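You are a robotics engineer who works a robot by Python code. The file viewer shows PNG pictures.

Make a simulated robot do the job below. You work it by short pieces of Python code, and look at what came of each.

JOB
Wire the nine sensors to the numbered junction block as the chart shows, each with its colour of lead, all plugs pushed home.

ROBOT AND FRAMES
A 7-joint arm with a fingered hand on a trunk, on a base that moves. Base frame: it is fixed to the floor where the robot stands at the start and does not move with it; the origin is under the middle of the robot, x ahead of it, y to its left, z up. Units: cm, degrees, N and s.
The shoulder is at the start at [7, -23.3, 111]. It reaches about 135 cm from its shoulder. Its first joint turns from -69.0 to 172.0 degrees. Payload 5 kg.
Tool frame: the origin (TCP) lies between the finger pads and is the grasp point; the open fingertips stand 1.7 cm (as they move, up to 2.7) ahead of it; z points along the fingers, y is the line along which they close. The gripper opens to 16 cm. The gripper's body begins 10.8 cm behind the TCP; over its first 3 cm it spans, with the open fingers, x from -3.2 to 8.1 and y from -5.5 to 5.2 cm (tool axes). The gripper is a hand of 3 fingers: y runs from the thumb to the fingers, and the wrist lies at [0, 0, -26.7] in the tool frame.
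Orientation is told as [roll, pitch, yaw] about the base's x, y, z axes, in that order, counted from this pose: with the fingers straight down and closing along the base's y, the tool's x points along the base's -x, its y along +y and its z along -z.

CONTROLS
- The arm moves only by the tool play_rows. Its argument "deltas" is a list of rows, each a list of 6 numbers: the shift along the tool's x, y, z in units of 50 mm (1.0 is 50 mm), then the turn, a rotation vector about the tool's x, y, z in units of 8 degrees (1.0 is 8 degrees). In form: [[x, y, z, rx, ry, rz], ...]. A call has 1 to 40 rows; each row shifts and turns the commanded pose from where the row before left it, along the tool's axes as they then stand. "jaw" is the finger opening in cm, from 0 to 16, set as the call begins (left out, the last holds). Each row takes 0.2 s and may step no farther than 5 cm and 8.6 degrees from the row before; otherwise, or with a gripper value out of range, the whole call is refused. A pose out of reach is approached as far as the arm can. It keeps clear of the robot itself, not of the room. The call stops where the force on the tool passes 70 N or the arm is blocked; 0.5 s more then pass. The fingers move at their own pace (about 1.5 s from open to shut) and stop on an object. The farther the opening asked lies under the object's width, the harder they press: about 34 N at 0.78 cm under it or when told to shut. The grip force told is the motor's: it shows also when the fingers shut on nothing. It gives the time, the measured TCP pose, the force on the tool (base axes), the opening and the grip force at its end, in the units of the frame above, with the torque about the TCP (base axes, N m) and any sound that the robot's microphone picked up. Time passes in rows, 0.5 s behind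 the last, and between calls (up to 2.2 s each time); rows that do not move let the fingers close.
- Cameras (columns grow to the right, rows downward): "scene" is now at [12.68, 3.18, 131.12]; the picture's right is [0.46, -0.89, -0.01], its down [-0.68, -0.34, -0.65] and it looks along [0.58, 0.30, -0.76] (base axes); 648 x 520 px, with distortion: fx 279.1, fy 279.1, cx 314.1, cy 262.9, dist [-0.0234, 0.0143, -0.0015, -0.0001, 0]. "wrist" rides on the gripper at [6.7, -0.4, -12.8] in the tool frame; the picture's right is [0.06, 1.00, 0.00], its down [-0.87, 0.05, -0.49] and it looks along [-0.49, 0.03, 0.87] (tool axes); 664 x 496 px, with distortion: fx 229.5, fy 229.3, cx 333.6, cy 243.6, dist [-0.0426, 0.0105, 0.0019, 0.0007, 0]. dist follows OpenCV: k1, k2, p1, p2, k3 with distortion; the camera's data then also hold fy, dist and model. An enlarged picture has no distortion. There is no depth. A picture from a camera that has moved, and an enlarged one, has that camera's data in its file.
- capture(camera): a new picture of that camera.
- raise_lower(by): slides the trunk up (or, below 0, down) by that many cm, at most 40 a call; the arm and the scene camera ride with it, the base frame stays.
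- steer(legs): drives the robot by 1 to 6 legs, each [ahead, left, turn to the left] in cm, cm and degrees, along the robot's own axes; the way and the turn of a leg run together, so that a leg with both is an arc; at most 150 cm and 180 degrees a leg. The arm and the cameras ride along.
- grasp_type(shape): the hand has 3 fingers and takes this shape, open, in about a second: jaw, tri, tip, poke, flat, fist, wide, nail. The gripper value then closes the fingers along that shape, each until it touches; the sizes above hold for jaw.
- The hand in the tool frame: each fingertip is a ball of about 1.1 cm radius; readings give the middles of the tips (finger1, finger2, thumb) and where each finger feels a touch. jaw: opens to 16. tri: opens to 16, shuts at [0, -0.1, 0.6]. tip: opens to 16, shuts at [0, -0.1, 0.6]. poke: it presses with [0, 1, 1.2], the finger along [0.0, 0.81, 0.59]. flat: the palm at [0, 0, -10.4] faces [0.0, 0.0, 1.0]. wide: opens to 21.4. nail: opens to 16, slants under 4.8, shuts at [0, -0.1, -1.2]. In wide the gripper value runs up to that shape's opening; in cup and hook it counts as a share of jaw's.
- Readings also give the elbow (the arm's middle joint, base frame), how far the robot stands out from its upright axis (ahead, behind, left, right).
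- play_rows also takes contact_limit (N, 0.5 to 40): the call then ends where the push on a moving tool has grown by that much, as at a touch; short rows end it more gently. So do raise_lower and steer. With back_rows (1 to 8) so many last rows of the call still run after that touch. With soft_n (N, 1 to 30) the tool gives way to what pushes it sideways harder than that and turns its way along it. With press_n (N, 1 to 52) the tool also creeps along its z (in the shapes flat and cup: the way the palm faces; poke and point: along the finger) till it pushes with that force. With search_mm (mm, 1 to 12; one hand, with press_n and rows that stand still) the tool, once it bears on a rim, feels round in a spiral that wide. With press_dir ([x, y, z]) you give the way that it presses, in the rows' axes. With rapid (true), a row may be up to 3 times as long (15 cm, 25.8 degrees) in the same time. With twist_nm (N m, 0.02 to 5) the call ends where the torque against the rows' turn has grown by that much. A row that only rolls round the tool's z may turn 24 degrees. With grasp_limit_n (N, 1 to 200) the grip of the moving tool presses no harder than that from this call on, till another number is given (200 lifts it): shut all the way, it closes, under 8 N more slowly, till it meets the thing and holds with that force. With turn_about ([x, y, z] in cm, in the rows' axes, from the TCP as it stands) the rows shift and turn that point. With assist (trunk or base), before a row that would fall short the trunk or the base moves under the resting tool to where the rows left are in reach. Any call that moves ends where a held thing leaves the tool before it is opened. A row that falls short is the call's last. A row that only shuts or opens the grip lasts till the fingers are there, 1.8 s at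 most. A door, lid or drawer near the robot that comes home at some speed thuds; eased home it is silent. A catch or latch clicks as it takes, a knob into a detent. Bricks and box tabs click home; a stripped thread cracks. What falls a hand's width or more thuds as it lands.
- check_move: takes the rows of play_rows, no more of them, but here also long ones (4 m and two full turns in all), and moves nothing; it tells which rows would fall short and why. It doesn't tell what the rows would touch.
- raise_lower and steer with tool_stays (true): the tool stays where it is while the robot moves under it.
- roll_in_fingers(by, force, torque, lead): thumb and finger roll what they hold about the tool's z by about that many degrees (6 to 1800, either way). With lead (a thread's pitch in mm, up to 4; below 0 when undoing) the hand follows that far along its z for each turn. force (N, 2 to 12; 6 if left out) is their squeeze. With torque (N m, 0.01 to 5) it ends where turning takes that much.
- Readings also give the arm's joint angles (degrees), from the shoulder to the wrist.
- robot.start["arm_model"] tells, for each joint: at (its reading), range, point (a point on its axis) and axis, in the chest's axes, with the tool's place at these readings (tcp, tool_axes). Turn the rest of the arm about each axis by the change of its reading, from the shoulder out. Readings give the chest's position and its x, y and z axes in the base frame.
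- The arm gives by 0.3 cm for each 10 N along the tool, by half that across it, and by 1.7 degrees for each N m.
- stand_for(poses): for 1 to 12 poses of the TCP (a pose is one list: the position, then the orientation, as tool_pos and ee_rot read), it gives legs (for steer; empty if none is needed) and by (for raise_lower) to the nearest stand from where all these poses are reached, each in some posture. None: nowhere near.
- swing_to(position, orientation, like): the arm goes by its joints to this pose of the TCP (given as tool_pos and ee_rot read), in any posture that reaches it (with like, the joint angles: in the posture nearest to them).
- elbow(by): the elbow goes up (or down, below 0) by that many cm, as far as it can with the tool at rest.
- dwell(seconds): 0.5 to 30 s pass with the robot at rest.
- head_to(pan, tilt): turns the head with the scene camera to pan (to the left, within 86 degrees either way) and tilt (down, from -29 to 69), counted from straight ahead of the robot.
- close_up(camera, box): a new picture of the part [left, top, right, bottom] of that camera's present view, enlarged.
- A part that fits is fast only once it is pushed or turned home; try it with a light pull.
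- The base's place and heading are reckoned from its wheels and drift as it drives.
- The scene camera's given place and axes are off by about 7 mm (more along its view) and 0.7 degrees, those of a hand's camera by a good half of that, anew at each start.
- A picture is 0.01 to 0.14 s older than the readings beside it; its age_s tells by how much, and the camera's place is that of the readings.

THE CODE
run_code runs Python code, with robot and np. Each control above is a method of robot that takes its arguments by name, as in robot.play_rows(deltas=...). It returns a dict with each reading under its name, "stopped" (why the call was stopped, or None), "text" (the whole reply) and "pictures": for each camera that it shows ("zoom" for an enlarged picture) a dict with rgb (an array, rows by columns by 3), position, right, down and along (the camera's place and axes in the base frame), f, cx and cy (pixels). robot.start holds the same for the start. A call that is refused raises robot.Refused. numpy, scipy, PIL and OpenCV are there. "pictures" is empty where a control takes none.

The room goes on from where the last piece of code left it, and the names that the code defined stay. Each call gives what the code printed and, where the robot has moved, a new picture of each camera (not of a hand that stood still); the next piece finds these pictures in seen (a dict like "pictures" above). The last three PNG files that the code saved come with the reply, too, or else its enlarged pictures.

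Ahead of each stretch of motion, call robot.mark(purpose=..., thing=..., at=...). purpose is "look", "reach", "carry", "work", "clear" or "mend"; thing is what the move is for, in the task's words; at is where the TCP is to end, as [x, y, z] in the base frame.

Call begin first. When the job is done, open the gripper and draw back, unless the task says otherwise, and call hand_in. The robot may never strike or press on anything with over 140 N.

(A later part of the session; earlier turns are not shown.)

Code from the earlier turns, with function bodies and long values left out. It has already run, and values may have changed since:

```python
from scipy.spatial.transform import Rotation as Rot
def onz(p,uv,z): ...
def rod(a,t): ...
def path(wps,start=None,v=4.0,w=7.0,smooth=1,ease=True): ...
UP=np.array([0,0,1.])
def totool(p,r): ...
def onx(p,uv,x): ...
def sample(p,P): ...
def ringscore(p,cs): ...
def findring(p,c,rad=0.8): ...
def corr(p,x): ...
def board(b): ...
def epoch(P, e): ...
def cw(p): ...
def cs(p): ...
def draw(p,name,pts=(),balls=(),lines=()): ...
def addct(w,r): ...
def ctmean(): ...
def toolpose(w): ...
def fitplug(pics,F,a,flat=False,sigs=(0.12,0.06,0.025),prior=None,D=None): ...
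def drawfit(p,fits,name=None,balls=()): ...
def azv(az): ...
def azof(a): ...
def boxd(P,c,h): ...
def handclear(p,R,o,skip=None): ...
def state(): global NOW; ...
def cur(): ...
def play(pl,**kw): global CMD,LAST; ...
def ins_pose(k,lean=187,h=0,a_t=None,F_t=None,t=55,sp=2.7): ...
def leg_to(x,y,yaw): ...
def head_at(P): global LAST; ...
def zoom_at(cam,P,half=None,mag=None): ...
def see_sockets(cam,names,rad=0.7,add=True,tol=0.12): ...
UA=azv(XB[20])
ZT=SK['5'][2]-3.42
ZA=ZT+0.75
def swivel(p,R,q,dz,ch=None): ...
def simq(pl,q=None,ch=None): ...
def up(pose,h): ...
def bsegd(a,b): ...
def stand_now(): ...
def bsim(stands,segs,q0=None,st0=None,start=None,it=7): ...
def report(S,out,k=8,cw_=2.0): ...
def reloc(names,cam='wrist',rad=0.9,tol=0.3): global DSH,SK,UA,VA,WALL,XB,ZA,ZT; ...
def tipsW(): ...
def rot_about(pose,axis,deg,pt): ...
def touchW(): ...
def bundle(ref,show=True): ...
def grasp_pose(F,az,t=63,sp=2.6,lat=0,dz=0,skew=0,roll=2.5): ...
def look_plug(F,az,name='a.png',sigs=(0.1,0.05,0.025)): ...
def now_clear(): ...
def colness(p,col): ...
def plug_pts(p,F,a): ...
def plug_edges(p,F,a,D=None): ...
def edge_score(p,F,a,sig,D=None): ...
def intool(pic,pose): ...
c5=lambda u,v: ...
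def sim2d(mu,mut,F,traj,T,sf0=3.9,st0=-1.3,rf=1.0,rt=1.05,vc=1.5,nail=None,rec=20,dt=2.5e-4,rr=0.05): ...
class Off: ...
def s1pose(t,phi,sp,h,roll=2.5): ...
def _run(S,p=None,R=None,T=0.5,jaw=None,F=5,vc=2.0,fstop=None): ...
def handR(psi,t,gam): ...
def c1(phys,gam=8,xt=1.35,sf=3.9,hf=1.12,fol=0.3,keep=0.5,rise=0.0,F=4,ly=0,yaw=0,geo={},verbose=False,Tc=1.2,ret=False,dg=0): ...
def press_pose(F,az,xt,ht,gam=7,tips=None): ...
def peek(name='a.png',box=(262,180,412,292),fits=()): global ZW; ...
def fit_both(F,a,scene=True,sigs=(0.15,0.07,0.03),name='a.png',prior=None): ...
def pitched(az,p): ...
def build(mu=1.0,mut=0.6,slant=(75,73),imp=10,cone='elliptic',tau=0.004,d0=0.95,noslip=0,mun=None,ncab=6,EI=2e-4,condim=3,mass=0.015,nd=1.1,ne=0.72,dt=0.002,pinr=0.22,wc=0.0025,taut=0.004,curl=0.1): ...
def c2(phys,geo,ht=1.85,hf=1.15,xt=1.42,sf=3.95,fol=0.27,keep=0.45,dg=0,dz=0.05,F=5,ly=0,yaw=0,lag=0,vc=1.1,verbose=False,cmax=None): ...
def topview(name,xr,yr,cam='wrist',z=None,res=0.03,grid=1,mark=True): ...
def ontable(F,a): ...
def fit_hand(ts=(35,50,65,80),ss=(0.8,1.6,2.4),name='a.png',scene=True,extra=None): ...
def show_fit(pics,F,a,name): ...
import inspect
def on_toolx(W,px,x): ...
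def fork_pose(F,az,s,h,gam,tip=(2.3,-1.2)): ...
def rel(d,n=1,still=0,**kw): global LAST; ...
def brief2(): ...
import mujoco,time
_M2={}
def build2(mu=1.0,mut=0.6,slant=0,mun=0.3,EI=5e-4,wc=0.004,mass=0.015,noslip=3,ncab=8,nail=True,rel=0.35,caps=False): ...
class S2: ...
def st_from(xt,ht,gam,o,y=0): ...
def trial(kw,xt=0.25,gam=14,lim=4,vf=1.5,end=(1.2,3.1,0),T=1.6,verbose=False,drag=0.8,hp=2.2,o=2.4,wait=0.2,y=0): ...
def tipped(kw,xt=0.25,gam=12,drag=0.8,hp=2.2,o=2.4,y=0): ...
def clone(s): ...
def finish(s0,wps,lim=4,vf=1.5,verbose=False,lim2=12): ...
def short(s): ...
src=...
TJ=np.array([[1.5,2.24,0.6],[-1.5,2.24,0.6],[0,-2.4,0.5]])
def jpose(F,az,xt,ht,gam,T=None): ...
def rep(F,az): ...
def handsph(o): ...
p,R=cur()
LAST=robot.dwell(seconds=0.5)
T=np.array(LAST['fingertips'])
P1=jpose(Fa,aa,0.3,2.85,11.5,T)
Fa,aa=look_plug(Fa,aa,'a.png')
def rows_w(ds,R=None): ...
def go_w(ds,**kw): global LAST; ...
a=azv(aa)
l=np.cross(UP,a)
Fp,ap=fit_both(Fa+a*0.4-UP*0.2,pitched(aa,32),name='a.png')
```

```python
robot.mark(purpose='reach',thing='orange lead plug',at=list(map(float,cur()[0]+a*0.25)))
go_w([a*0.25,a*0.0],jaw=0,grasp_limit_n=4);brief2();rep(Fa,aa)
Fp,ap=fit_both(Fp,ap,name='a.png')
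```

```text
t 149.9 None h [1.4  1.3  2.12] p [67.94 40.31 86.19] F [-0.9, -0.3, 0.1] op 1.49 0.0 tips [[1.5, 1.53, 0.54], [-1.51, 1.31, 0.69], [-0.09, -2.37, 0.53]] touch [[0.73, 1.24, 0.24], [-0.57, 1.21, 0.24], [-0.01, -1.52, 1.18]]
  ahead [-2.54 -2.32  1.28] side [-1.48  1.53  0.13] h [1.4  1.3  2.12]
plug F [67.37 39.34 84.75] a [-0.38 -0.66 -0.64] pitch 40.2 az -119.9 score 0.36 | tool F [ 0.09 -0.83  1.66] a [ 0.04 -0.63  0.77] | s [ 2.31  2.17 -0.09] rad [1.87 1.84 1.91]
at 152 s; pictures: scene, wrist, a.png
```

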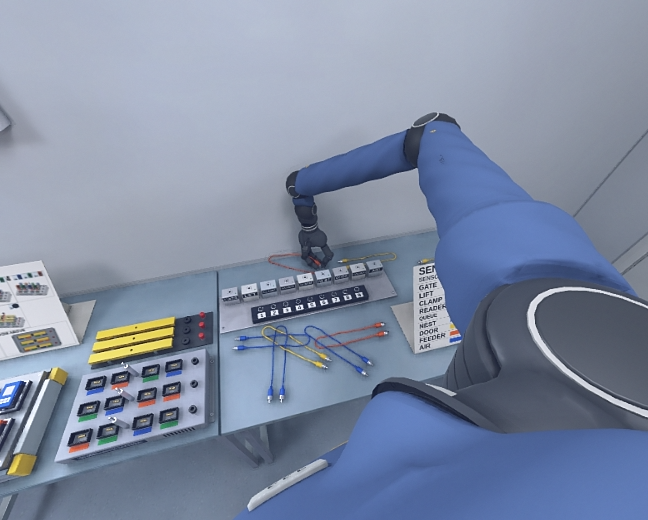

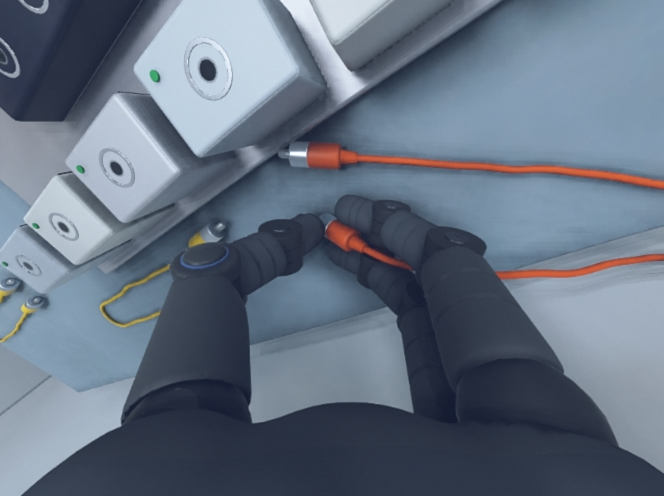

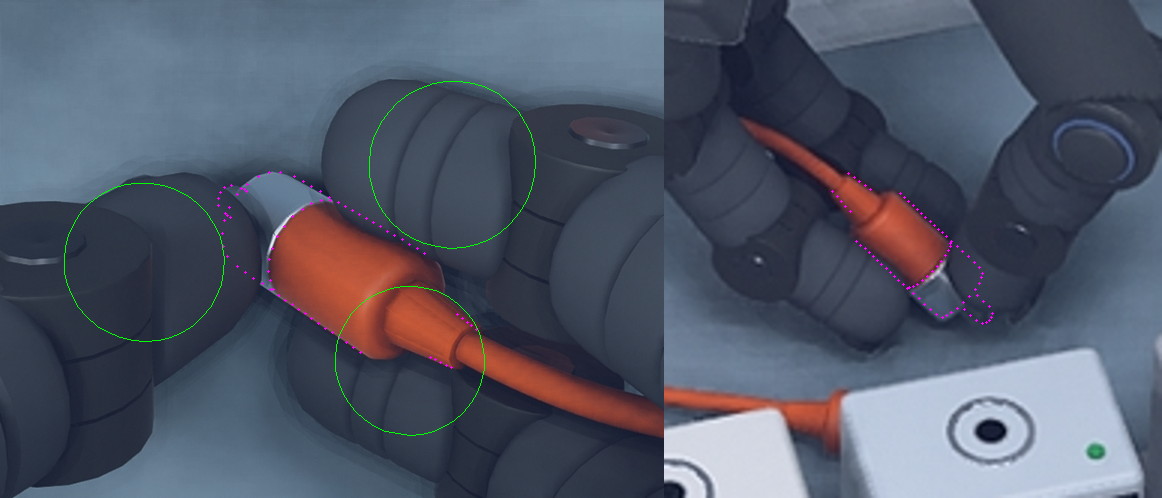

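```python
robot.mark(purpose='carry',thing='orange lead plug',at=list(map(float,cur()[0]+UP*1.4)))
go_w([UP*0.4+a*0.1,UP*0.5+a*0.15,UP*0.5+a*0.15,a*0]);brief2();rep(Fa,aa)
LAST=robot.dwell(seconds=0.5);brief2()
Fp,ap=fit_hand(ts=(50,65,80),ss=(0.8,1.4,2.0))
```

```text
t 153.4 None h [2.83 3.   3.47] p [67.65 39.89 87.54] F [0.5, 0.0, -0.6] op 0.57 3.7 tips [[1.55, 0.7, 0.59], [-1.59, 0.4, 0.48], [0.03, -1.77, 0.4]] touch [[0.63, 0.53, 0.43], [-0.71, 0.33, 0.51], [0.02, -0.99, 0.81]]
  ahead [-1.2  -0.94  1.18] side [-1.61  1.53 -0.08] h [2.83 3.   3.47]
t 153.9 None h [2.82 2.9  3.47] p [67.64 39.87 87.53] F [-0.26, 0.05, -0.73] op 0.51 3.6 tips [[1.55, 0.7, 0.59], [-1.43, 0.39, 0.57], [0.03, -1.77, 0.4]] touch [[0.72, 0.53, 0.55], [-0.68, 0.32, 0.58], [0.02, -0.96, 0.78]]
plug F [67.43 39.39 86.21] pitch 55.8 az -109.2 score 0.27 | tool F [-0.03 -0.27  1.39] a [-0.08 -0.39  0.92] t 66.7 | s [1.24 0.91 0.32] rad [1.6  1.5  1.77]
at 154 s; pictures: scene, wrist, a.png
```

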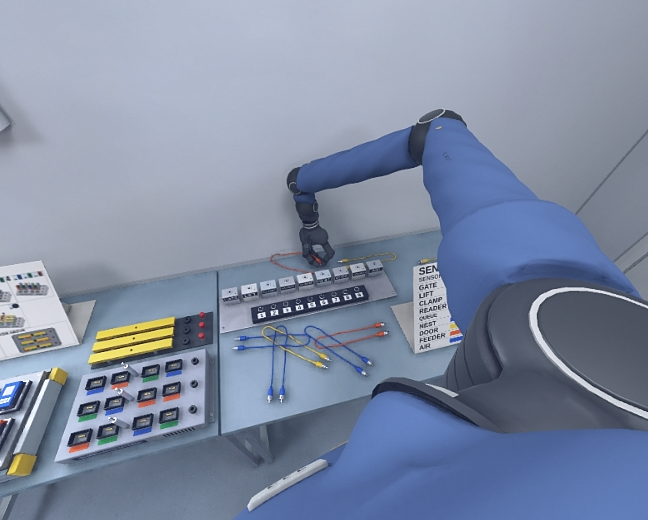

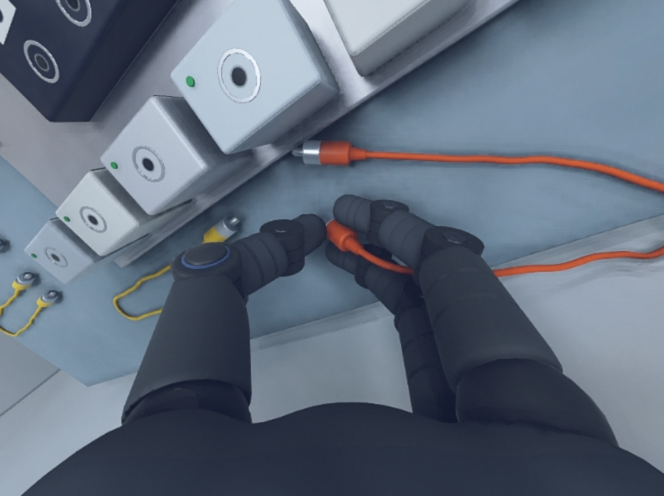

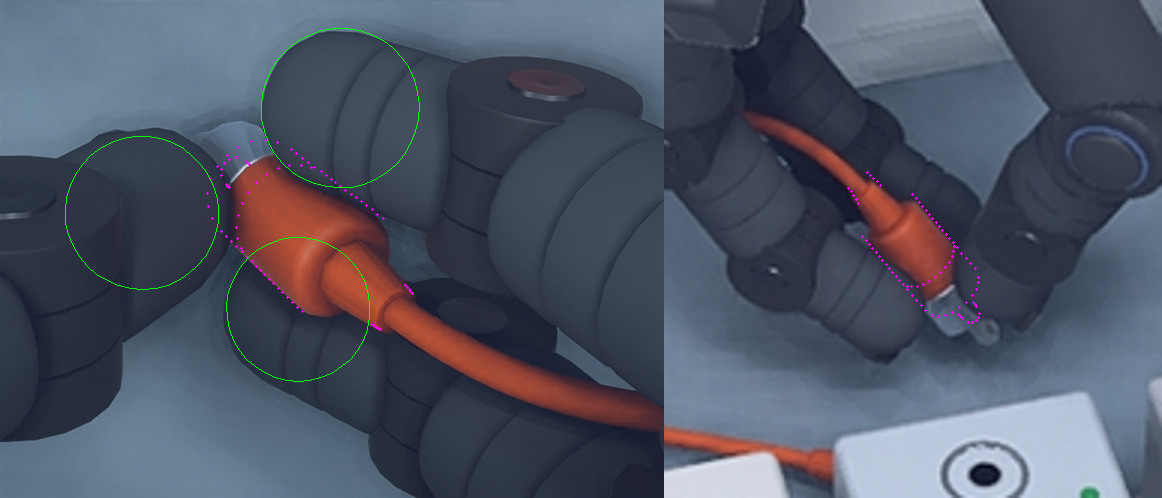

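```python
robot.mark(purpose='mend',thing='orange lead plug, slide it lower in the grip',at=list(map(float,cur()[0])))
go_w([a*0,a*0],jaw=1.3);brief2()
LAST=robot.dwell(seconds=0.5);brief2()
Fp,ap=fit_both(Fp+ap*0.6,ap,name='a.png')
```

```text
t 155.2 None h [2.66 2.62 3.47] p [67.65 39.87 87.53] F [-0.1, 0.03, -0.37] op 1.46 3.8 tips [[1.51, 1.68, 0.57], [-1.53, 1.88, 0.58], [0.02, -1.73, 0.39]] touch [[0.66, 2.24, -0.3], [-0.67, 2.21, -0.16], [-0.09, -0.59, 0.47]]
t 156.3 None h [2.68 2.58 3.47] p [67.65 39.87 87.53] F [0.14, -0.12, -0.06] op 1.47 3.8 tips [[1.4, 1.61, 0.56], [-1.51, 1.73, 0.65], [0.02, -1.73, 0.39]] touch None
plug F [67.73 39.68 86.51] a [-0.35 -0.8  -0.48] pitch 28.5 az -113.8 score 0.42 | tool F [-0.16  0.05  1.03] a [-0.05 -0.77  0.63] | s [ 1.58  1.47 -0.97] rad [1.61 1.62 1.63]
at 156 s; pictures: scene, wrist, a.png
```

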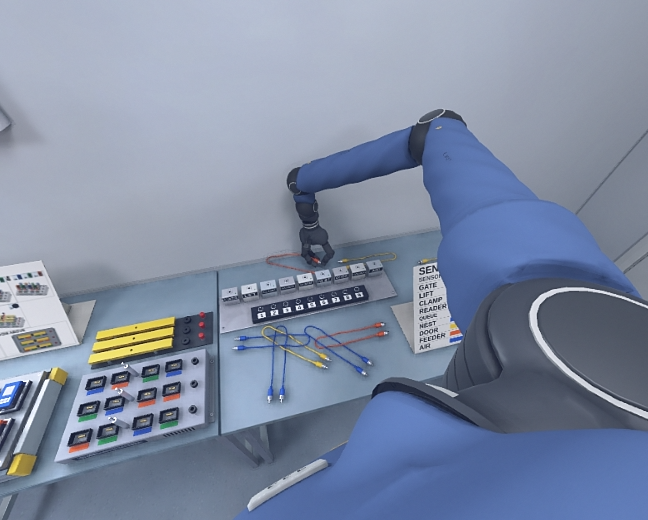

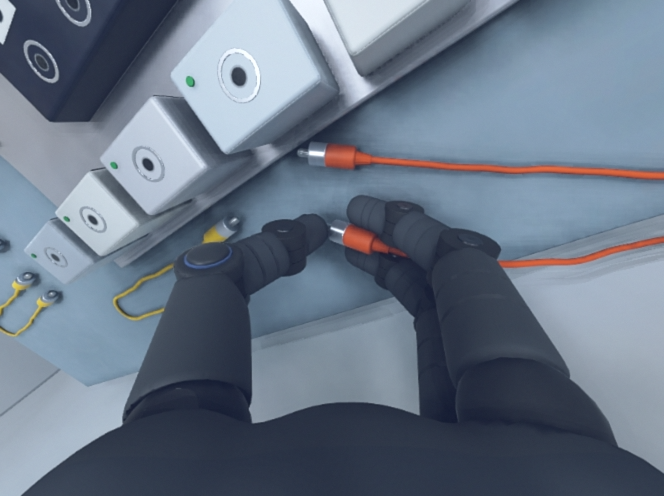

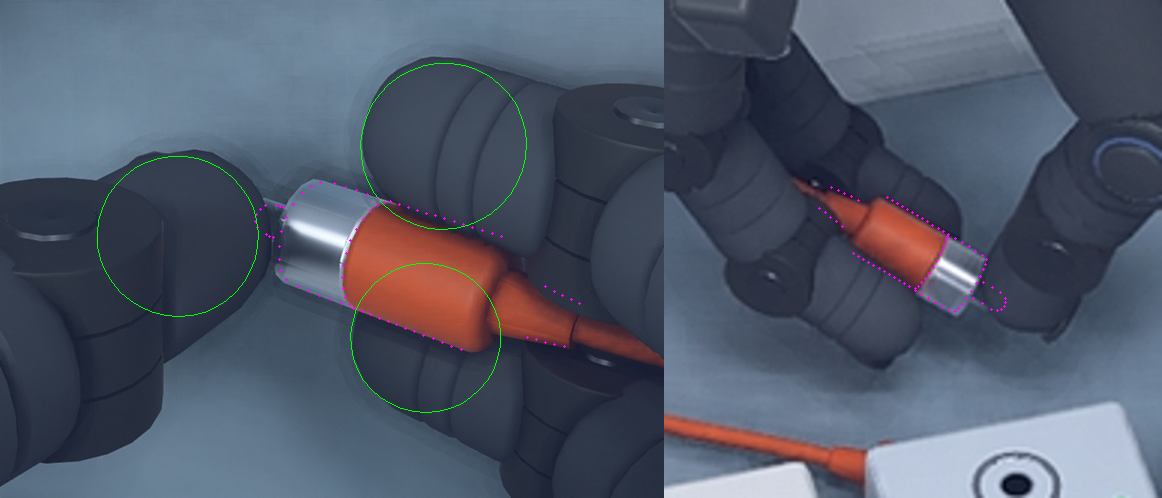

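```python
robot.mark(purpose='mend',thing='orange lead plug, let it down',at=list(map(float,cur()[0])))
go_w([-UP*0.3,-UP*0.2,a*0],jaw=6.0);brief2()
peek('a.png',box=(270,170,430,290))
```

```text
t 157.4 None h [1.62 1.61 3.28] p [67.64 39.84 87.01] F [1.1, 0.1, -1.2] op 6.02 0.0 tips [[1.53, 4.06, 0.66], [-1.55, 4.1, 0.67], [0.03, -4.18, 0.5]] touch None
at 158 s; pictures: scene, wrist, a.png
```

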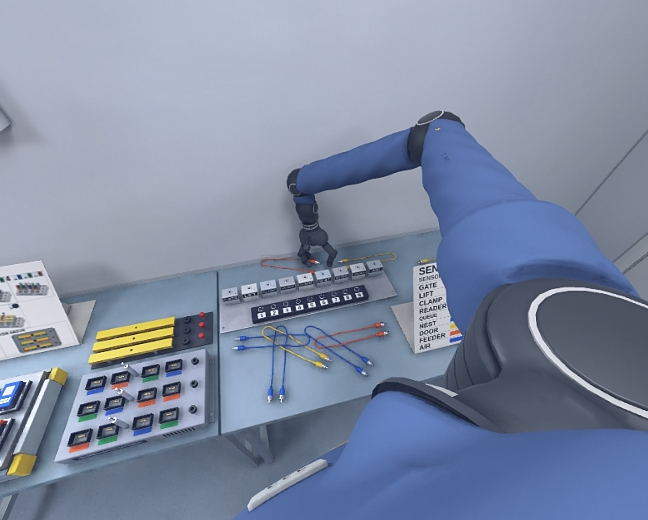

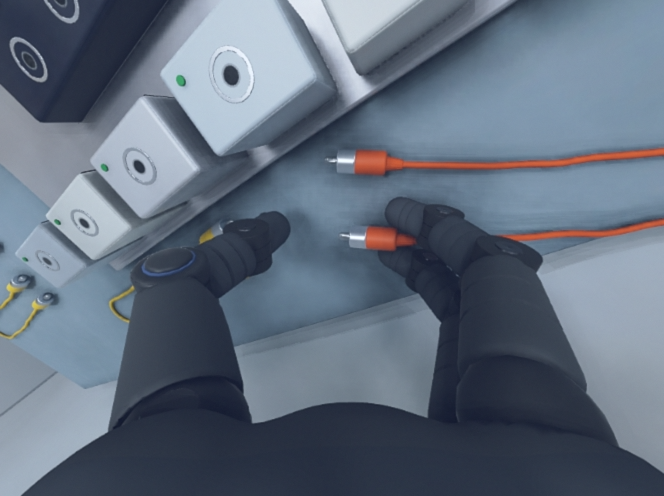

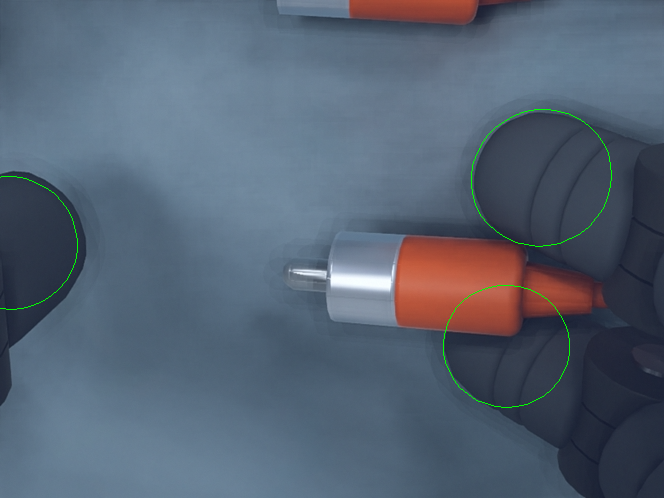

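```python
p,R=cur()
R2=rod(a,np.radians(2))@R
if (R2[:,2]@UA)<(R[:,2]@UA): R2=rod(a,np.radians(-2))@R
tg=(p-a*2.2+UP*0.05,R2);print(handclear(*tg,6))
robot.mark(purpose='mend',thing='orange lead plug, let it down',at=list(map(float,tg[0])))
r=play(path([tg],v=1.5,w=2))
W=cw(robot.capture(camera='wrist')['pictures']['wrist']);peek('a.png',box=(270,170,430,290))
```

```text
{'table': 0.52, 'wall': 0.48, 'sens': 4.04, 'block': 13.06, 'chart': 34.41}
t 158.8 stop None pos [68.65 41.79 87.03] err [-0.01 -0.01 -0.03] ang 0.4 F [0.0, -0.3, -0.2] open 6.02 grip 0.0 q [85.0, 47.2, -117.0, 77.1, -69.9, 0.6, 88.4] elb [47.9, 18.9, 144.58]
    torque: [-0.04, 0.03, -0.01] | fingertips: [[1.53, 4.06, 0.66], [-1.55, 4.1, 0.67], [0.03, -4.18, 0.5]] | joints allow a turn about the tool's z of: [90.0, -270.0]
at 159 s; pictures: scene, wrist, a.png
```

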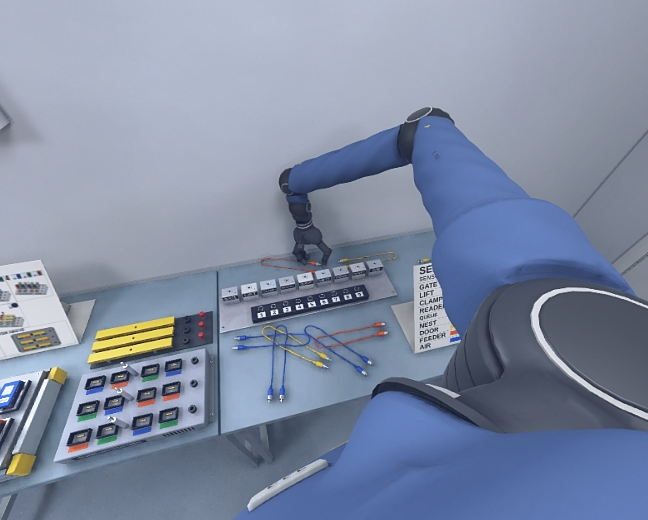

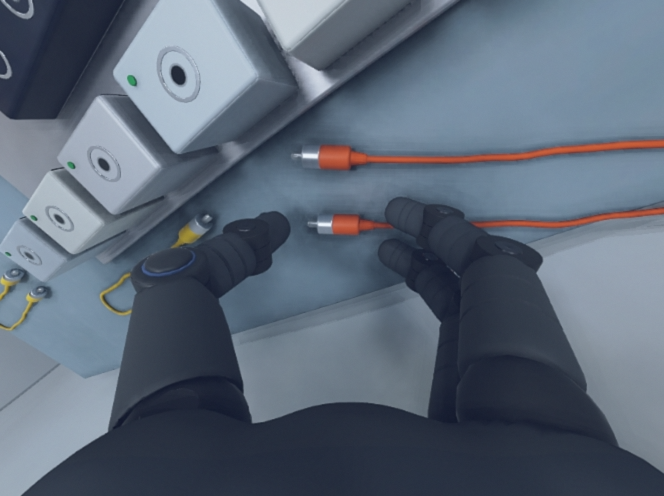

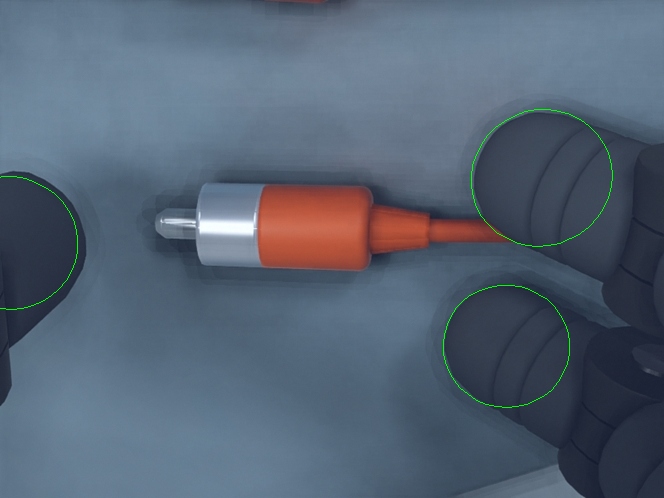

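```python
def hover_pose(F,az,h=2.95,tilt=0,gam=11.5):
    p,R=jpose(F,az,0.3,h,gam)
    if tilt:
        th=p+R@TJ[2];Q=rod(azv(az),np.radians(tilt));p=th+Q@(p-th);R=Q@R
    return p,R
def tip_it(F,az,xt=0.28,hp=2.22,drag=0.82):
    a=azv(az);l=np.cross(UP,a);T=tipsW();th=T[2]
    side=-0.5*((th-F)@l+(T[:2].mean(0)-F)@l*0.5+(th-F)@l*0.5)
    c=a*(xt-(th-F)@a)+l*side;dz=hp-(th[2]-ZT);n=np.linalg.norm(c)
    rows=([c] if n>0.25 else [])+[(c if n<=0.25 else 0*c)+UP*(dz+0.25),-UP*0.25,a*drag*0.25-UP*0.03,a*drag*0.42-UP*0.05,a*drag*0.33-UP*0.05]
    robot.mark(purpose='work',thing='tip the plug up by its collar',at=list(map(float,cur()[0]+sum(rows))))
    go_w(rows);brief2();rep(F,az)
Fa,aa=look_plug(onz(W,(318,225),ZA),-120,'b.png')
for t in (2,-2): print(t,handclear(*hover_pose(Fa,aa,tilt=t),2.3))
tl=2 if handclear(*hover_pose(Fa,aa,tilt=2),2.3)['wall']>handclear(*hover_pose(Fa,aa,tilt=-2),2.3)['wall'] else -2
P1=hover_pose(Fa,aa,tilt=tl)
robot.mark(purpose='reach',thing='orange lead plug',at=list(map(float,P1[0])))
r=play(path([P1],v=0.6,w=2)+[P1],jaw=2.3)
Fa,aa=look_plug(Fa,aa,'a.png');rep(Fa,aa);print(LAST['fingertips'])
```

```text
plug [68.45 40.28 84.75] az -110.1 score 0.26
2 {'table': 0.82, 'wall': 0.47, 'sens': 5.56, 'block': 14.57, 'chart': 35.44}
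-2 {'table': 0.82, 'wall': -1.16, 'sens': 5.9, 'block': 14.92, 'chart': 35.87}
t 160.9 stop None pos [69.13 42.36 86.93] err [-0.05  0.05 -0.08] ang 0.2 F [-0.1, 0.3, 0.0] open 2.31 grip 0.1 q [85.4, 47.0, -117.8, 77.8, -68.7, -0.7, 82.1] elb [48.12, 19.3, 144.78]
    torque: [0.02, 0.01, 0.01] | fingertips: [[1.52, 2.22, 0.58], [-1.52, 2.19, 0.62], [-0.03, -2.27, 0.48]] | joints allow a turn about the tool's z of: [90.0, -260.0]
plug [68.39 40.28 84.75] az -111.0 score 0.21
  ahead [-4.26 -4.28  0.11] side [-1.57  1.47  0.03] h [1.91 1.99 2.87]
[[1.52, 2.22, 0.58], [-1.52, 2.19, 0.62], [-0.03, -2.27, 0.48]]
at 161 s; pictures: scene, wrist, b.png, a.png
```

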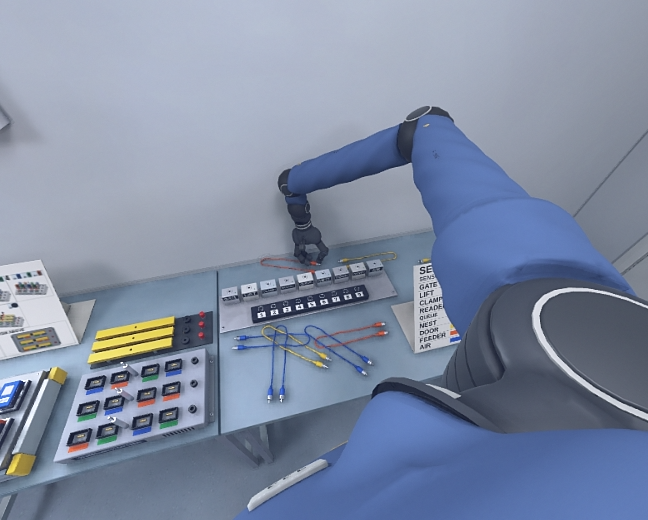

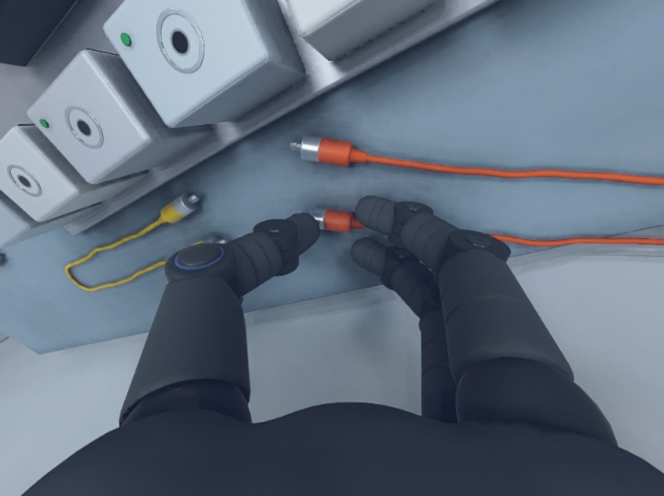

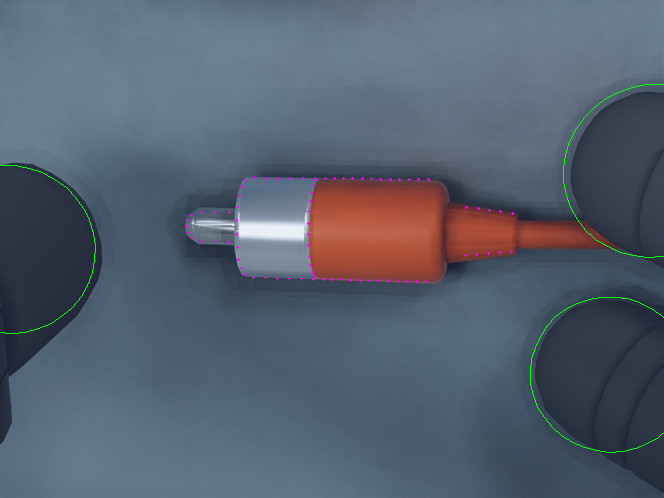

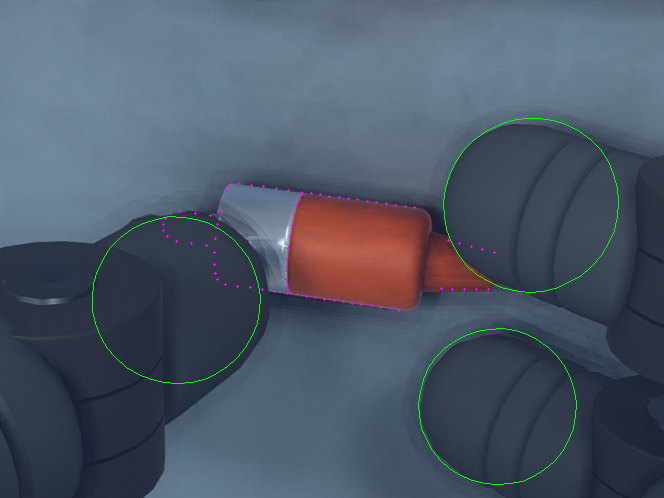

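```python
tip_it(Fa,aa)
Fp,ap=fit_both(Fa+azv(aa)*0.4-UP*0.15,pitched(aa,32),name='b.png')
a=azv(aa)
if np.degrees(np.arcsin(-ap[2]))>25:
    robot.mark(purpose='reach',thing='orange lead plug',at=list(map(float,cur()[0]+UP*2)))
    go_w([a*0.05,a*0.05,UP*0.3+a*0.1,UP*0.45+a*0.15,UP*0.5+a*0.15,UP*0.5+a*0.15,UP*0.3,a*0,a*0],jaw=0,grasp_limit_n=4);brief2()
    LAST=robot.dwell(seconds=0.5);brief2()
    Fp,ap=fit_hand(ts=(55,75),ss=(1.2,1.7,2.2,2.7))
```

```text
t 162.4 None h [1.14 1.23 2.11] p [68.77 41.46 86.16] F [-0.6, -0.2, 2.1] op 2.28 0.0 tips [[1.52, 2.22, 0.58], [-1.52, 2.19, 0.62], [0.07, -2.43, 0.49]] touch [[2.07, 1.92, 1.85], None, None]
  ahead [-3.29 -3.31  1.24] side [-1.59  1.45 -0.08] h [1.14 1.23 2.11]
plug F [68.8  40.49 84.08] a [-0.08 -0.9  -0.43] pitch 25.7 az -95.0 score 0.33 | tool F [-0.28 -0.51  2.21] a [-0.21 -0.78  0.59] | s [ 3.47  2.78 -0.41] rad [1.14 1.91 2.57]
t 164.7 None h [3.55 3.78 4.12] p [68.58 40.69 88.3 ] F [-0.07, 0.05, 0.38] op 0.0 4.2 tips [[1.48, 0.59, 0.6], [-1.48, 0.56, 0.49], [-0.03, -0.93, 0.36]] touch None
t 165.2 None h [3.5  3.72 4.07] p [68.58 40.7  88.29] F [0.03, 0.13, 0.42] op 0.0 3.8 tips [[1.54, 0.49, 0.66], [-1.62, 0.44, 0.57], [0.01, -0.95, 0.4]] touch None
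plug F [68.24 39.17 85.54] pitch 70.0 az -100.9 score 0.08 | tool F [-0.1  -1.04  2.99] a [-0.02 -0.17  0.99] t 80.5 | s [2.58 2.61 2.57] rad [1.95 1.89 0.35]
at 165 s; pictures: scene, wrist, b.png, a.png
```

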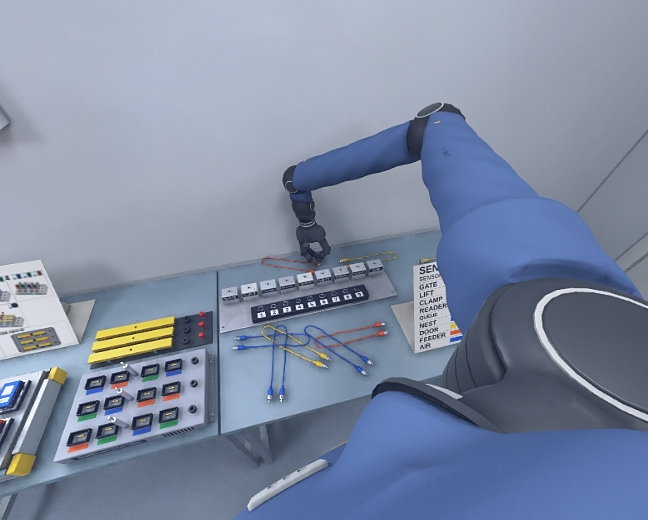

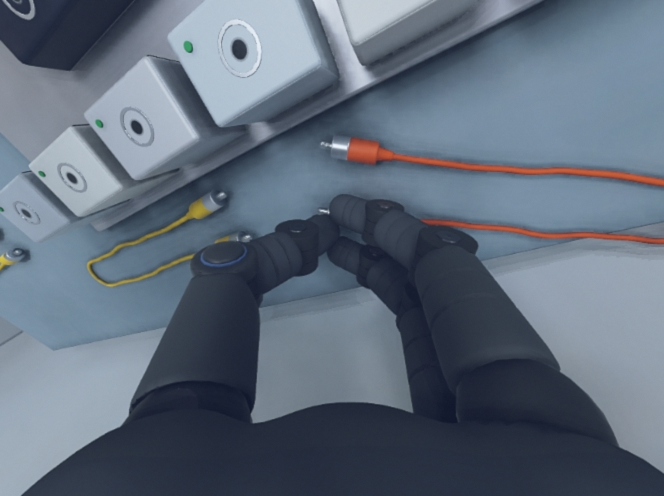

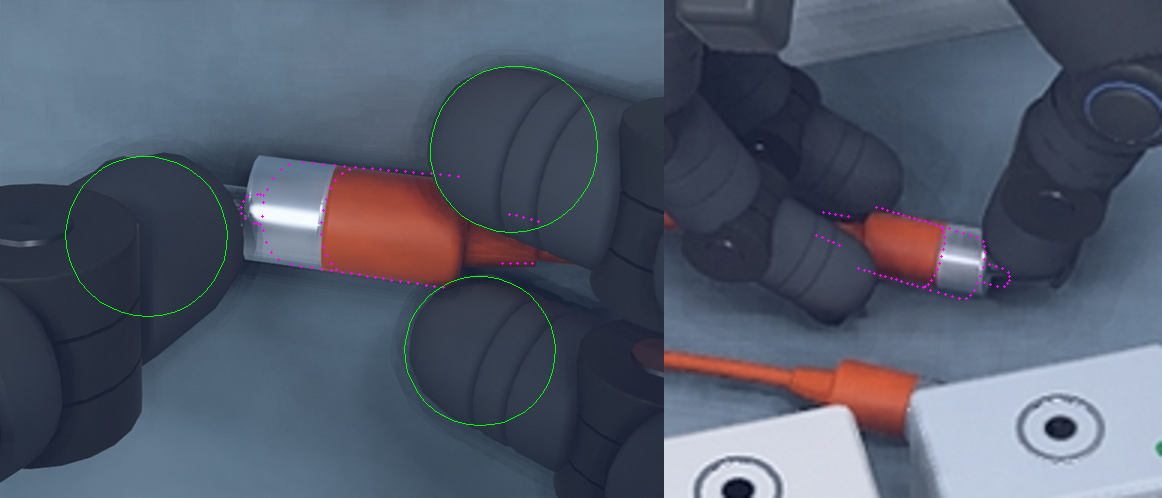

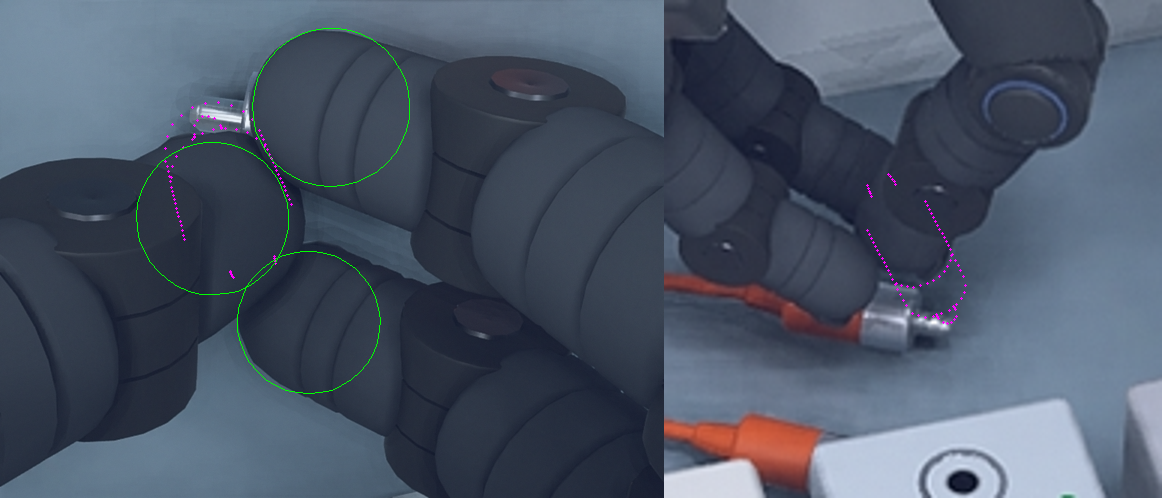

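```python
src=inspect.getsource(build2) if False else src
src2=src.replace('solref="0.008 1" solimp="0.7 0.99 0.0028 0.5 2"','solref="0.012 1" solimp="0.8 0.985 0.003 0.5 2"')
exec(src2);_M2.clear()
def go2(s,to,T,lim=4,vf=2.0,delay=0):
    # each digit closes until it touches; once all touch they squeeze to lim
    to=np.array(to,float);n=int(T/0.005);a=s.st.copy()
    ids=[s.m.body(k).id for k in ('f1','f2','th')];f6=np.zeros(6)
    for i in range(n):
        v=a+(to-a)*(i+1)/n
        t=[False]*3
        for c in s.d.contact[:s.d.ncon]:
            bs={s.m.geom_bodyid[c.geom1],s.m.geom_bodyid[c.geom2]}
            for k in range(3):
                if ids[k] in bs and s.b in bs: t[k]=True
        F=-s.d.actuator_force[4:]*[2,2,1]-120*np.maximum(-s.d.qvel[[s.m.jnt_dofadr[s.m.joint(k).id] for k in ('f1','f2','th')]],0)
        if i*0.005>=delay:
            st=np.clip((lim-F)/lim*2,-0.5,1)*vf*0.005
            if t[2] and not (t[0] or t[1]): st[2]=0
            elif all(t): st*=0.5
            s.ft=np.maximum(s.ft-st,[0.3,0.3,0.8])
        s.set(v);mujoco.mj_step(s.m,s.d,5)
    s.st=to
def tipped(kw,xt=0.25,gam=11.5,drag=0.82,hp=2.22,o=2.3,y=0,dn=0.13):
    s=S2(st_from(xt,2.9,gam,o,y),**kw)
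    s.go(st_from(xt,hp,gam,o,y),0.25);s.n0=s.d.actuator_force[2];s.go(st_from(xt+drag,hp-dn,gam,o,y),0.4);s.go(s.st,0.15);return s
t0=time.time()
for mu in (0.4,0.5,0.65,0.8):
  for mut in (0.3,0.7):
    kw=dict(mu=mu,mut=mut,EI=3e-4,wc=0.003)
    s=tipped(kw,xt=0.19);print(mu,mut,'N %.1f'%s.n0,s.info())
    go2(s,s.st+[0.25,0,0,0,0],0.2);go2(s,s.st,1.5);print('    ',s.info())
    go2(s,s.st+[0.4,0,1.4,0,0],0.6);go2(s,s.st,0.5);print('    ',short(s),s.info())
print(time.time()-t0)
```

```text
0.4 0.3 N -6.8 pitch 31 yaw 0 F [0.38 0.   0.63] s [3.71 3.71 0.33] h [1.38 2.34] D 4.61 Fx -0.4 Fz -6.6 sq 1.9 body-table body-th f1n-table f2n-table
     pitch 40 yaw 0 F [0.31 0.   0.69] s [2.25 2.25 0.28] h [1.56 2.24] D 3.20 Fx -0.2 Fz -3.8 sq 4.2 body-f1 body-f2 body-th pin-table
      77/2.0/1.4 pitch 66 yaw 1 F [0.33 0.02 1.38] s [2.03 2.   1.42] h [2.9  3.42] D 2.62 Fx 0.0 Fz 0.3 sq 4.0 body-f1 body-f2 body-th
0.4 0.7 N -6.8 pitch 30 yaw 0 F [0.37 0.   0.64] s [3.72 3.72 0.3 ] h [1.38 2.34] D 4.61 Fx -0.3 Fz -6.6 sq 1.8 body-table body-th f1n-table f2n-table
     pitch 39 yaw 0 F [0.46 0.   0.68] s [2.32 2.32 0.25] h [1.55 2.24] D 3.27 Fx -0.4 Fz -3.0 sq 4.3 body-f1 body-f2 body-th pin-table
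      77/2.1/1.5 pitch 65 yaw 1 F [0.47 0.02 1.35] s [2.1  2.06 1.47] h [2.92 3.44] D 2.63 Fx 0.0 Fz 0.3 sq 4.0 body-f1 body-f2 body-th
0.5 0.3 N -6.8 pitch 32 yaw 0 F [0.39 0.   0.62] s [3.69 3.69 0.4 ] h [1.38 2.35] D 4.61 Fx -0.3 Fz -6.7 sq 1.7 body-table body-th f1n-table f2n-table pin-table
     pitch 38 yaw 0 F [0.33 0.   0.68] s [2.34 2.33 0.26] h [1.55 2.24] D 3.28 Fx -0.0 Fz -3.8 sq 4.2 body-f1 body-f2 body-th pin-table
      75/2.1/1.4 pitch 64 yaw 1 F [0.37 0.02 1.34] s [2.13 2.08 1.41] h [2.89 3.41] D 2.65 Fx 0.0 Fz 0.3 sq 4.0 body-f1 body-f2 body-th
0.5 0.7 N -6.8 pitch 32 yaw 0 F [0.39 0.   0.62] s [3.69 3.69 0.4 ] h [1.38 2.35] D 4.61 Fx -0.3 Fz -6.7 sq 1.7 body-table body-th f1n-table f2n-table pin-table
     pitch 38 yaw 0 F [0.46 0.   0.67] s [2.41 2.4  0.24] h [1.54 2.24] D 3.34 Fx -0.2 Fz -3.1 sq 4.2 body-f1 body-f2 body-th pin-table
      75/2.2/1.5 pitch 63 yaw 1 F [0.49 0.03 1.32] s [2.19 2.14 1.46] h [2.91 3.43] D 2.66 Fx 0.0 Fz 0.3 sq 4.0 body-f1 body-f2 body-th
0.65 0.3 N -6.8 pitch 32 yaw -0 F [ 0.4  -0.    0.62] s [3.7  3.7  0.43] h [1.38 2.36] D 4.61 Fx 0.2 Fz -6.8 sq 1.2 body-table body-th f1n-table f2n-table pin-table
     pitch 37 yaw -0 F [ 0.37 -0.    0.66] s [2.47 2.47 0.24] h [1.53 2.24] D 3.40 Fx 0.0 Fz -3.7 sq 4.2 body-f1 body-f2 body-th pin-table
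      72/2.2/1.4 pitch 61 yaw 1 F [0.44 0.03 1.3 ] s [2.26 2.21 1.4 ] h [2.88 3.41] D 2.72 Fx 0.0 Fz 0.3 sq 4.0 body-f1 body-f2 body-th
0.65 0.7 N -6.8 pitch 32 yaw -0 F [ 0.4  -0.    0.62] s [3.7  3.7  0.42] h [1.38 2.36] D 4.61 Fx 0.2 Fz -6.8 sq 1.2 body-table body-th f1n-table f2n-table pin-table
     pitch 36 yaw 1 F [0.46 0.01 0.65] s [2.55 2.52 0.22] h [1.52 2.24] D 3.46 Fx 0.3 Fz -3.4 sq 4.1 body-f1 body-f2 body-th pin-table
      72/2.3/1.4 pitch 60 yaw 1 F [0.52 0.05 1.28] s [2.32 2.24 1.43] h [2.88 3.42] D 2.73 Fx 0.1 Fz 0.3 sq 4.0 body-f1 body-f2 body-th
0.8 0.3 N -6.9 pitch 33 yaw -0 F [ 0.41 -0.    0.62] s [3.7  3.7  0.46] h [1.38 2.38] D 4.60 Fx 0.7 Fz -7.0 sq 0.7 body-table body-th pin-table
     pitch 36 yaw -0 F [ 0.41 -0.    0.65] s [2.57 2.56 0.24] h [1.52 2.24] D 3.47 Fx 0.3 Fz -3.8 sq 4.0 body-f1 body-f2 body-th pin-table
      70/2.3/1.3 pitch 58 yaw 1 F [0.52 0.04 1.31] s [2.35 2.3  1.34] h [2.86 3.41] D 2.79 Fx 0.0 Fz 0.3 sq 4.0 body-f1 body-f2 body-th
0.8 0.7 N -6.8 pitch 33 yaw -0 F [ 0.4  -0.    0.62] s [3.7  3.7  0.45] h [1.38 2.37] D 4.60 Fx 0.7 Fz -6.9 sq 0.7 body-table body-th f1n-table f2n-table pin-table
     pitch 36 yaw -0 F [0.46 0.   0.65] s [2.59 2.58 0.23] h [1.52 2.24] D 3.49 Fx 0.3 Fz -3.6 sq 4.1 body-f1 body-f2 body-th pin-table
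      69/2.3/1.3 pitch 58 yaw 1 F [0.57 0.04 1.31] s [2.38 2.32 1.34] h [2.87 3.41] D 2.79 Fx 0.1 Fz 0.3 sq 4.0 body-f1 body-f2 body-th
20.070704698562622
at 165 s; pictures: none, as the robot has not moved
```

```python
t0=time.time()
for mu,mut,EI in ((0.35,0.3,3e-4),(0.5,0.3,6e-4),(0.8,0.7,6e-4)):
    print(mu,mut)
    for xt in (-0.25,-0.05,0.15,0.35):
        s=S2(st_from(xt,2.9,10.5,2.3),mu=mu,mut=mut,EI=EI,wc=0.003);s.go(st_from(xt,2.2,10.5,2.3),0.25);o=[]
        for k in range(1,8):
            s.go(st_from(xt+0.2*k,2.2-min(k,4)*0.03,10.5,2.3),0.1);s.go(s.st,0.05);o.append('%.2f:%2.0f(%.0f)'%(xt+0.2*k,np.degrees(np.arcsin(-s.plug()[1][2])),-s.d.actuator_force[2]))
        print('  ',xt,' '.join(o[2:]))
print(time.time()-t0)
```

```text
0.35 0.3
   -0.25 0.35:16(10) 0.55:21(10) 0.75:25(8) 0.95:29(7) 1.15:32(5)
   -0.05 0.55:21(9) 0.75:25(8) 0.95:29(7) 1.15:32(5) 1.35:31(4)
   0.15 0.75:25(8) 0.95:29(7) 1.15:32(5) 1.35:31(4) 1.55:24(4)
   0.35 0.95: 0(3) 1.15:-0(4) 1.35:-0(4) 1.55:-0(4) 1.75: 0(4)
0.5 0.3
   -0.25 0.35:19(11) 0.55:24(10) 0.75:28(9) 0.95:32(7) 1.15:32(5)
   -0.05 0.55:23(9) 0.75:29(9) 0.95:32(7) 1.15:32(5) 1.35:31(4)
   0.15 0.75:25(8) 0.95:32(7) 1.15:32(5) 1.35:31(4) 1.55:23(4)
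   0.35 0.95:-0(3) 1.15:-0(4) 1.35:-0(4) 1.55: 0(4) 1.75:-0(4)
0.8 0.7
   -0.25 0.35:21(11) 0.55:29(12) 0.75:32(11) 0.95:32(8) 1.15:33(6)
   -0.05 0.55:23(9) 0.75:31(10) 0.95:32(8) 1.15:33(6) 1.35:33(4)
   0.15 0.75:25(8) 0.95:32(8) 1.15:33(6) 1.35:33(4) 1.55:26(4)
   0.35 0.95:26(6) 1.15:33(5) 1.35:33(4) 1.55:26(4) 1.75:25(4)
7.305483341217041
at 165 s; pictures: none, as the robot has not moved
```

```python
TJ=np.array([[1.5,2.25,0.6],[-1.5,2.25,0.6],[0,-2.35,0.5]])
def hover_pose(F,az,h=3.0,tilt=0,gam=10.8,xt=-0.05):
    p,R=jpose(F,az,xt,h,gam)
    if tilt:
        th=p+R@TJ[2];Q=rod(azv(az),np.radians(tilt));p=th+Q@(p-th);R=Q@R
    return p,R
def tipsN():
    p,R=cur();return TJ@R.T+p
def rep(F,az):
    T=tipsN();a=azv(az);l=np.cross(UP,a);print('  ahead',np.round((T-F)@a,2),'side',np.round((T-F)@l,2),'h',np.round(T[:,2]-ZT,2))
def tip_it(F,az,xt=-0.05,hp=2.25,drag=0.97,thing='the plug'):
    a=azv(az);l=np.cross(UP,a);T=tipsN();th=T[2]
    side=-(0.75*(th-F)@l+0.25*(T[:2].mean(0)-F)@l)
    c=a*(xt-(th-F)@a)+l*side;dz=hp-(th[2]-ZT);n=np.linalg.norm(c)
    rows=([c] if n>0.25 else [])+[(c if n<=0.25 else 0*c)+UP*(dz+0.3),-UP*0.3,a*drag*0.25-UP*0.03,a*drag*0.42-UP*0.06,a*drag*0.33-UP*0.06]
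    robot.mark(purpose='work',thing='tip '+thing+' up by its collar',at=list(map(float,cur()[0]+sum(rows))))
    go_w(rows);brief2();rep(F,az)
    t=LAST.get('touch');return bool(t and t[2] is not None and 1.05<t[2][2]<1.5 and t[2][1]>-1.95)
P1=hover_pose(Fa,aa,h=3.3,tilt=2);print(handclear(*P1,2.3))
robot.mark(purpose='mend',thing='orange lead plug',at=list(map(float,P1[0])))
r=play(path([(P1[0]+UP*0.5,P1[1]),P1],v=1.0,w=2),jaw=2.3)
Fa,aa=look_plug(Fa,aa,'a.png');rep(Fa,aa);print(LAST['fingertips'])
```

```text
{'table': 1.24, 'wall': 0.44, 'sens': 5.72, 'block': 14.69, 'chart': 35.46}
t 166.3 stop None pos [69.27 42.66 87.49] err [0.01 0.1  0.09] ang 0.4 F [-0.3, -0.2, 0.4] open 2.21 grip 0.1 q [85.1, 47.3, -116.5, 77.6, -69.3, -0.5, 82.6] elb [48.0, 18.96, 144.59]
    torque: [-0.01, 0.03, 0.05] | fingertips: [[1.51, 2.21, 0.63], [-1.42, 2.21, 0.57], [-0.01, -2.33, 0.59]] | joints allow a turn about the tool's z of: [90.0, -260.0]
plug [68.24 39.72 84.75] az -110.6 score 0.19
  ahead [-5.24 -5.22 -0.71] side [-1.52  1.48 -0.09] h [2.47 2.57 3.4 ]
[[1.51, 2.21, 0.63], [-1.42, 2.21, 0.57], [-0.01, -2.33, 0.59]]
at 166 s; pictures: scene, wrist, a.png
```

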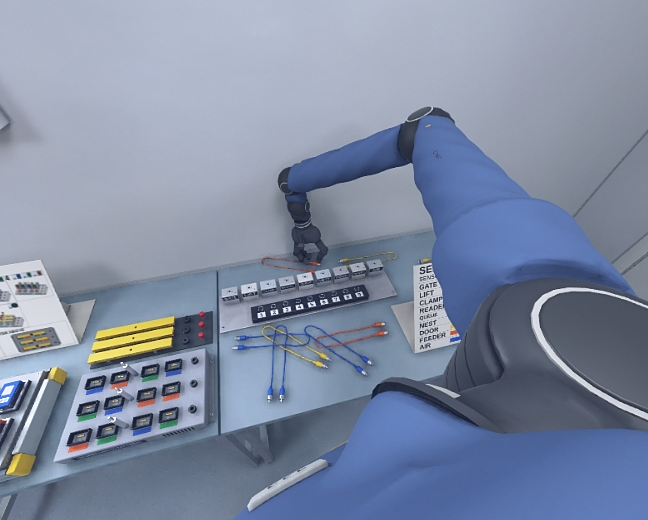

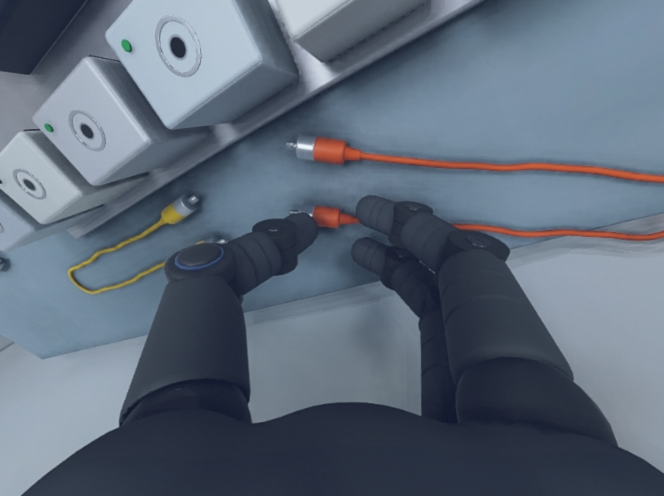

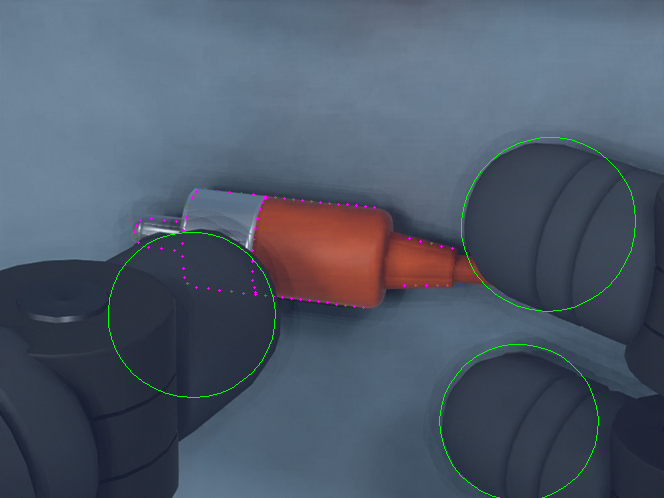

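```python
ok=tip_it(Fa,aa,hp=2.3,thing='the orange plug');print(ok)
peek('a.png',box=(270,170,430,290))
```

```text
t 168.0 None h [1.11 1.22 1.93] p [68.74 41.1  86.11] F [-0.1, 0.6, 3.3] op 2.28 0.1 tips [[1.48, 2.04, 0.62], [-1.42, 2.21, 0.57], [-0.01, -2.33, 0.59]] touch [[2.09, 1.88, 1.68], None, [0.0, -1.44, 1.1]]
  ahead [-3.58 -3.56  0.94] side [-1.47  1.53 -0.03] h [1.09 1.19 2.02]
True
at 168 s; pictures: scene, wrist, a.png
```

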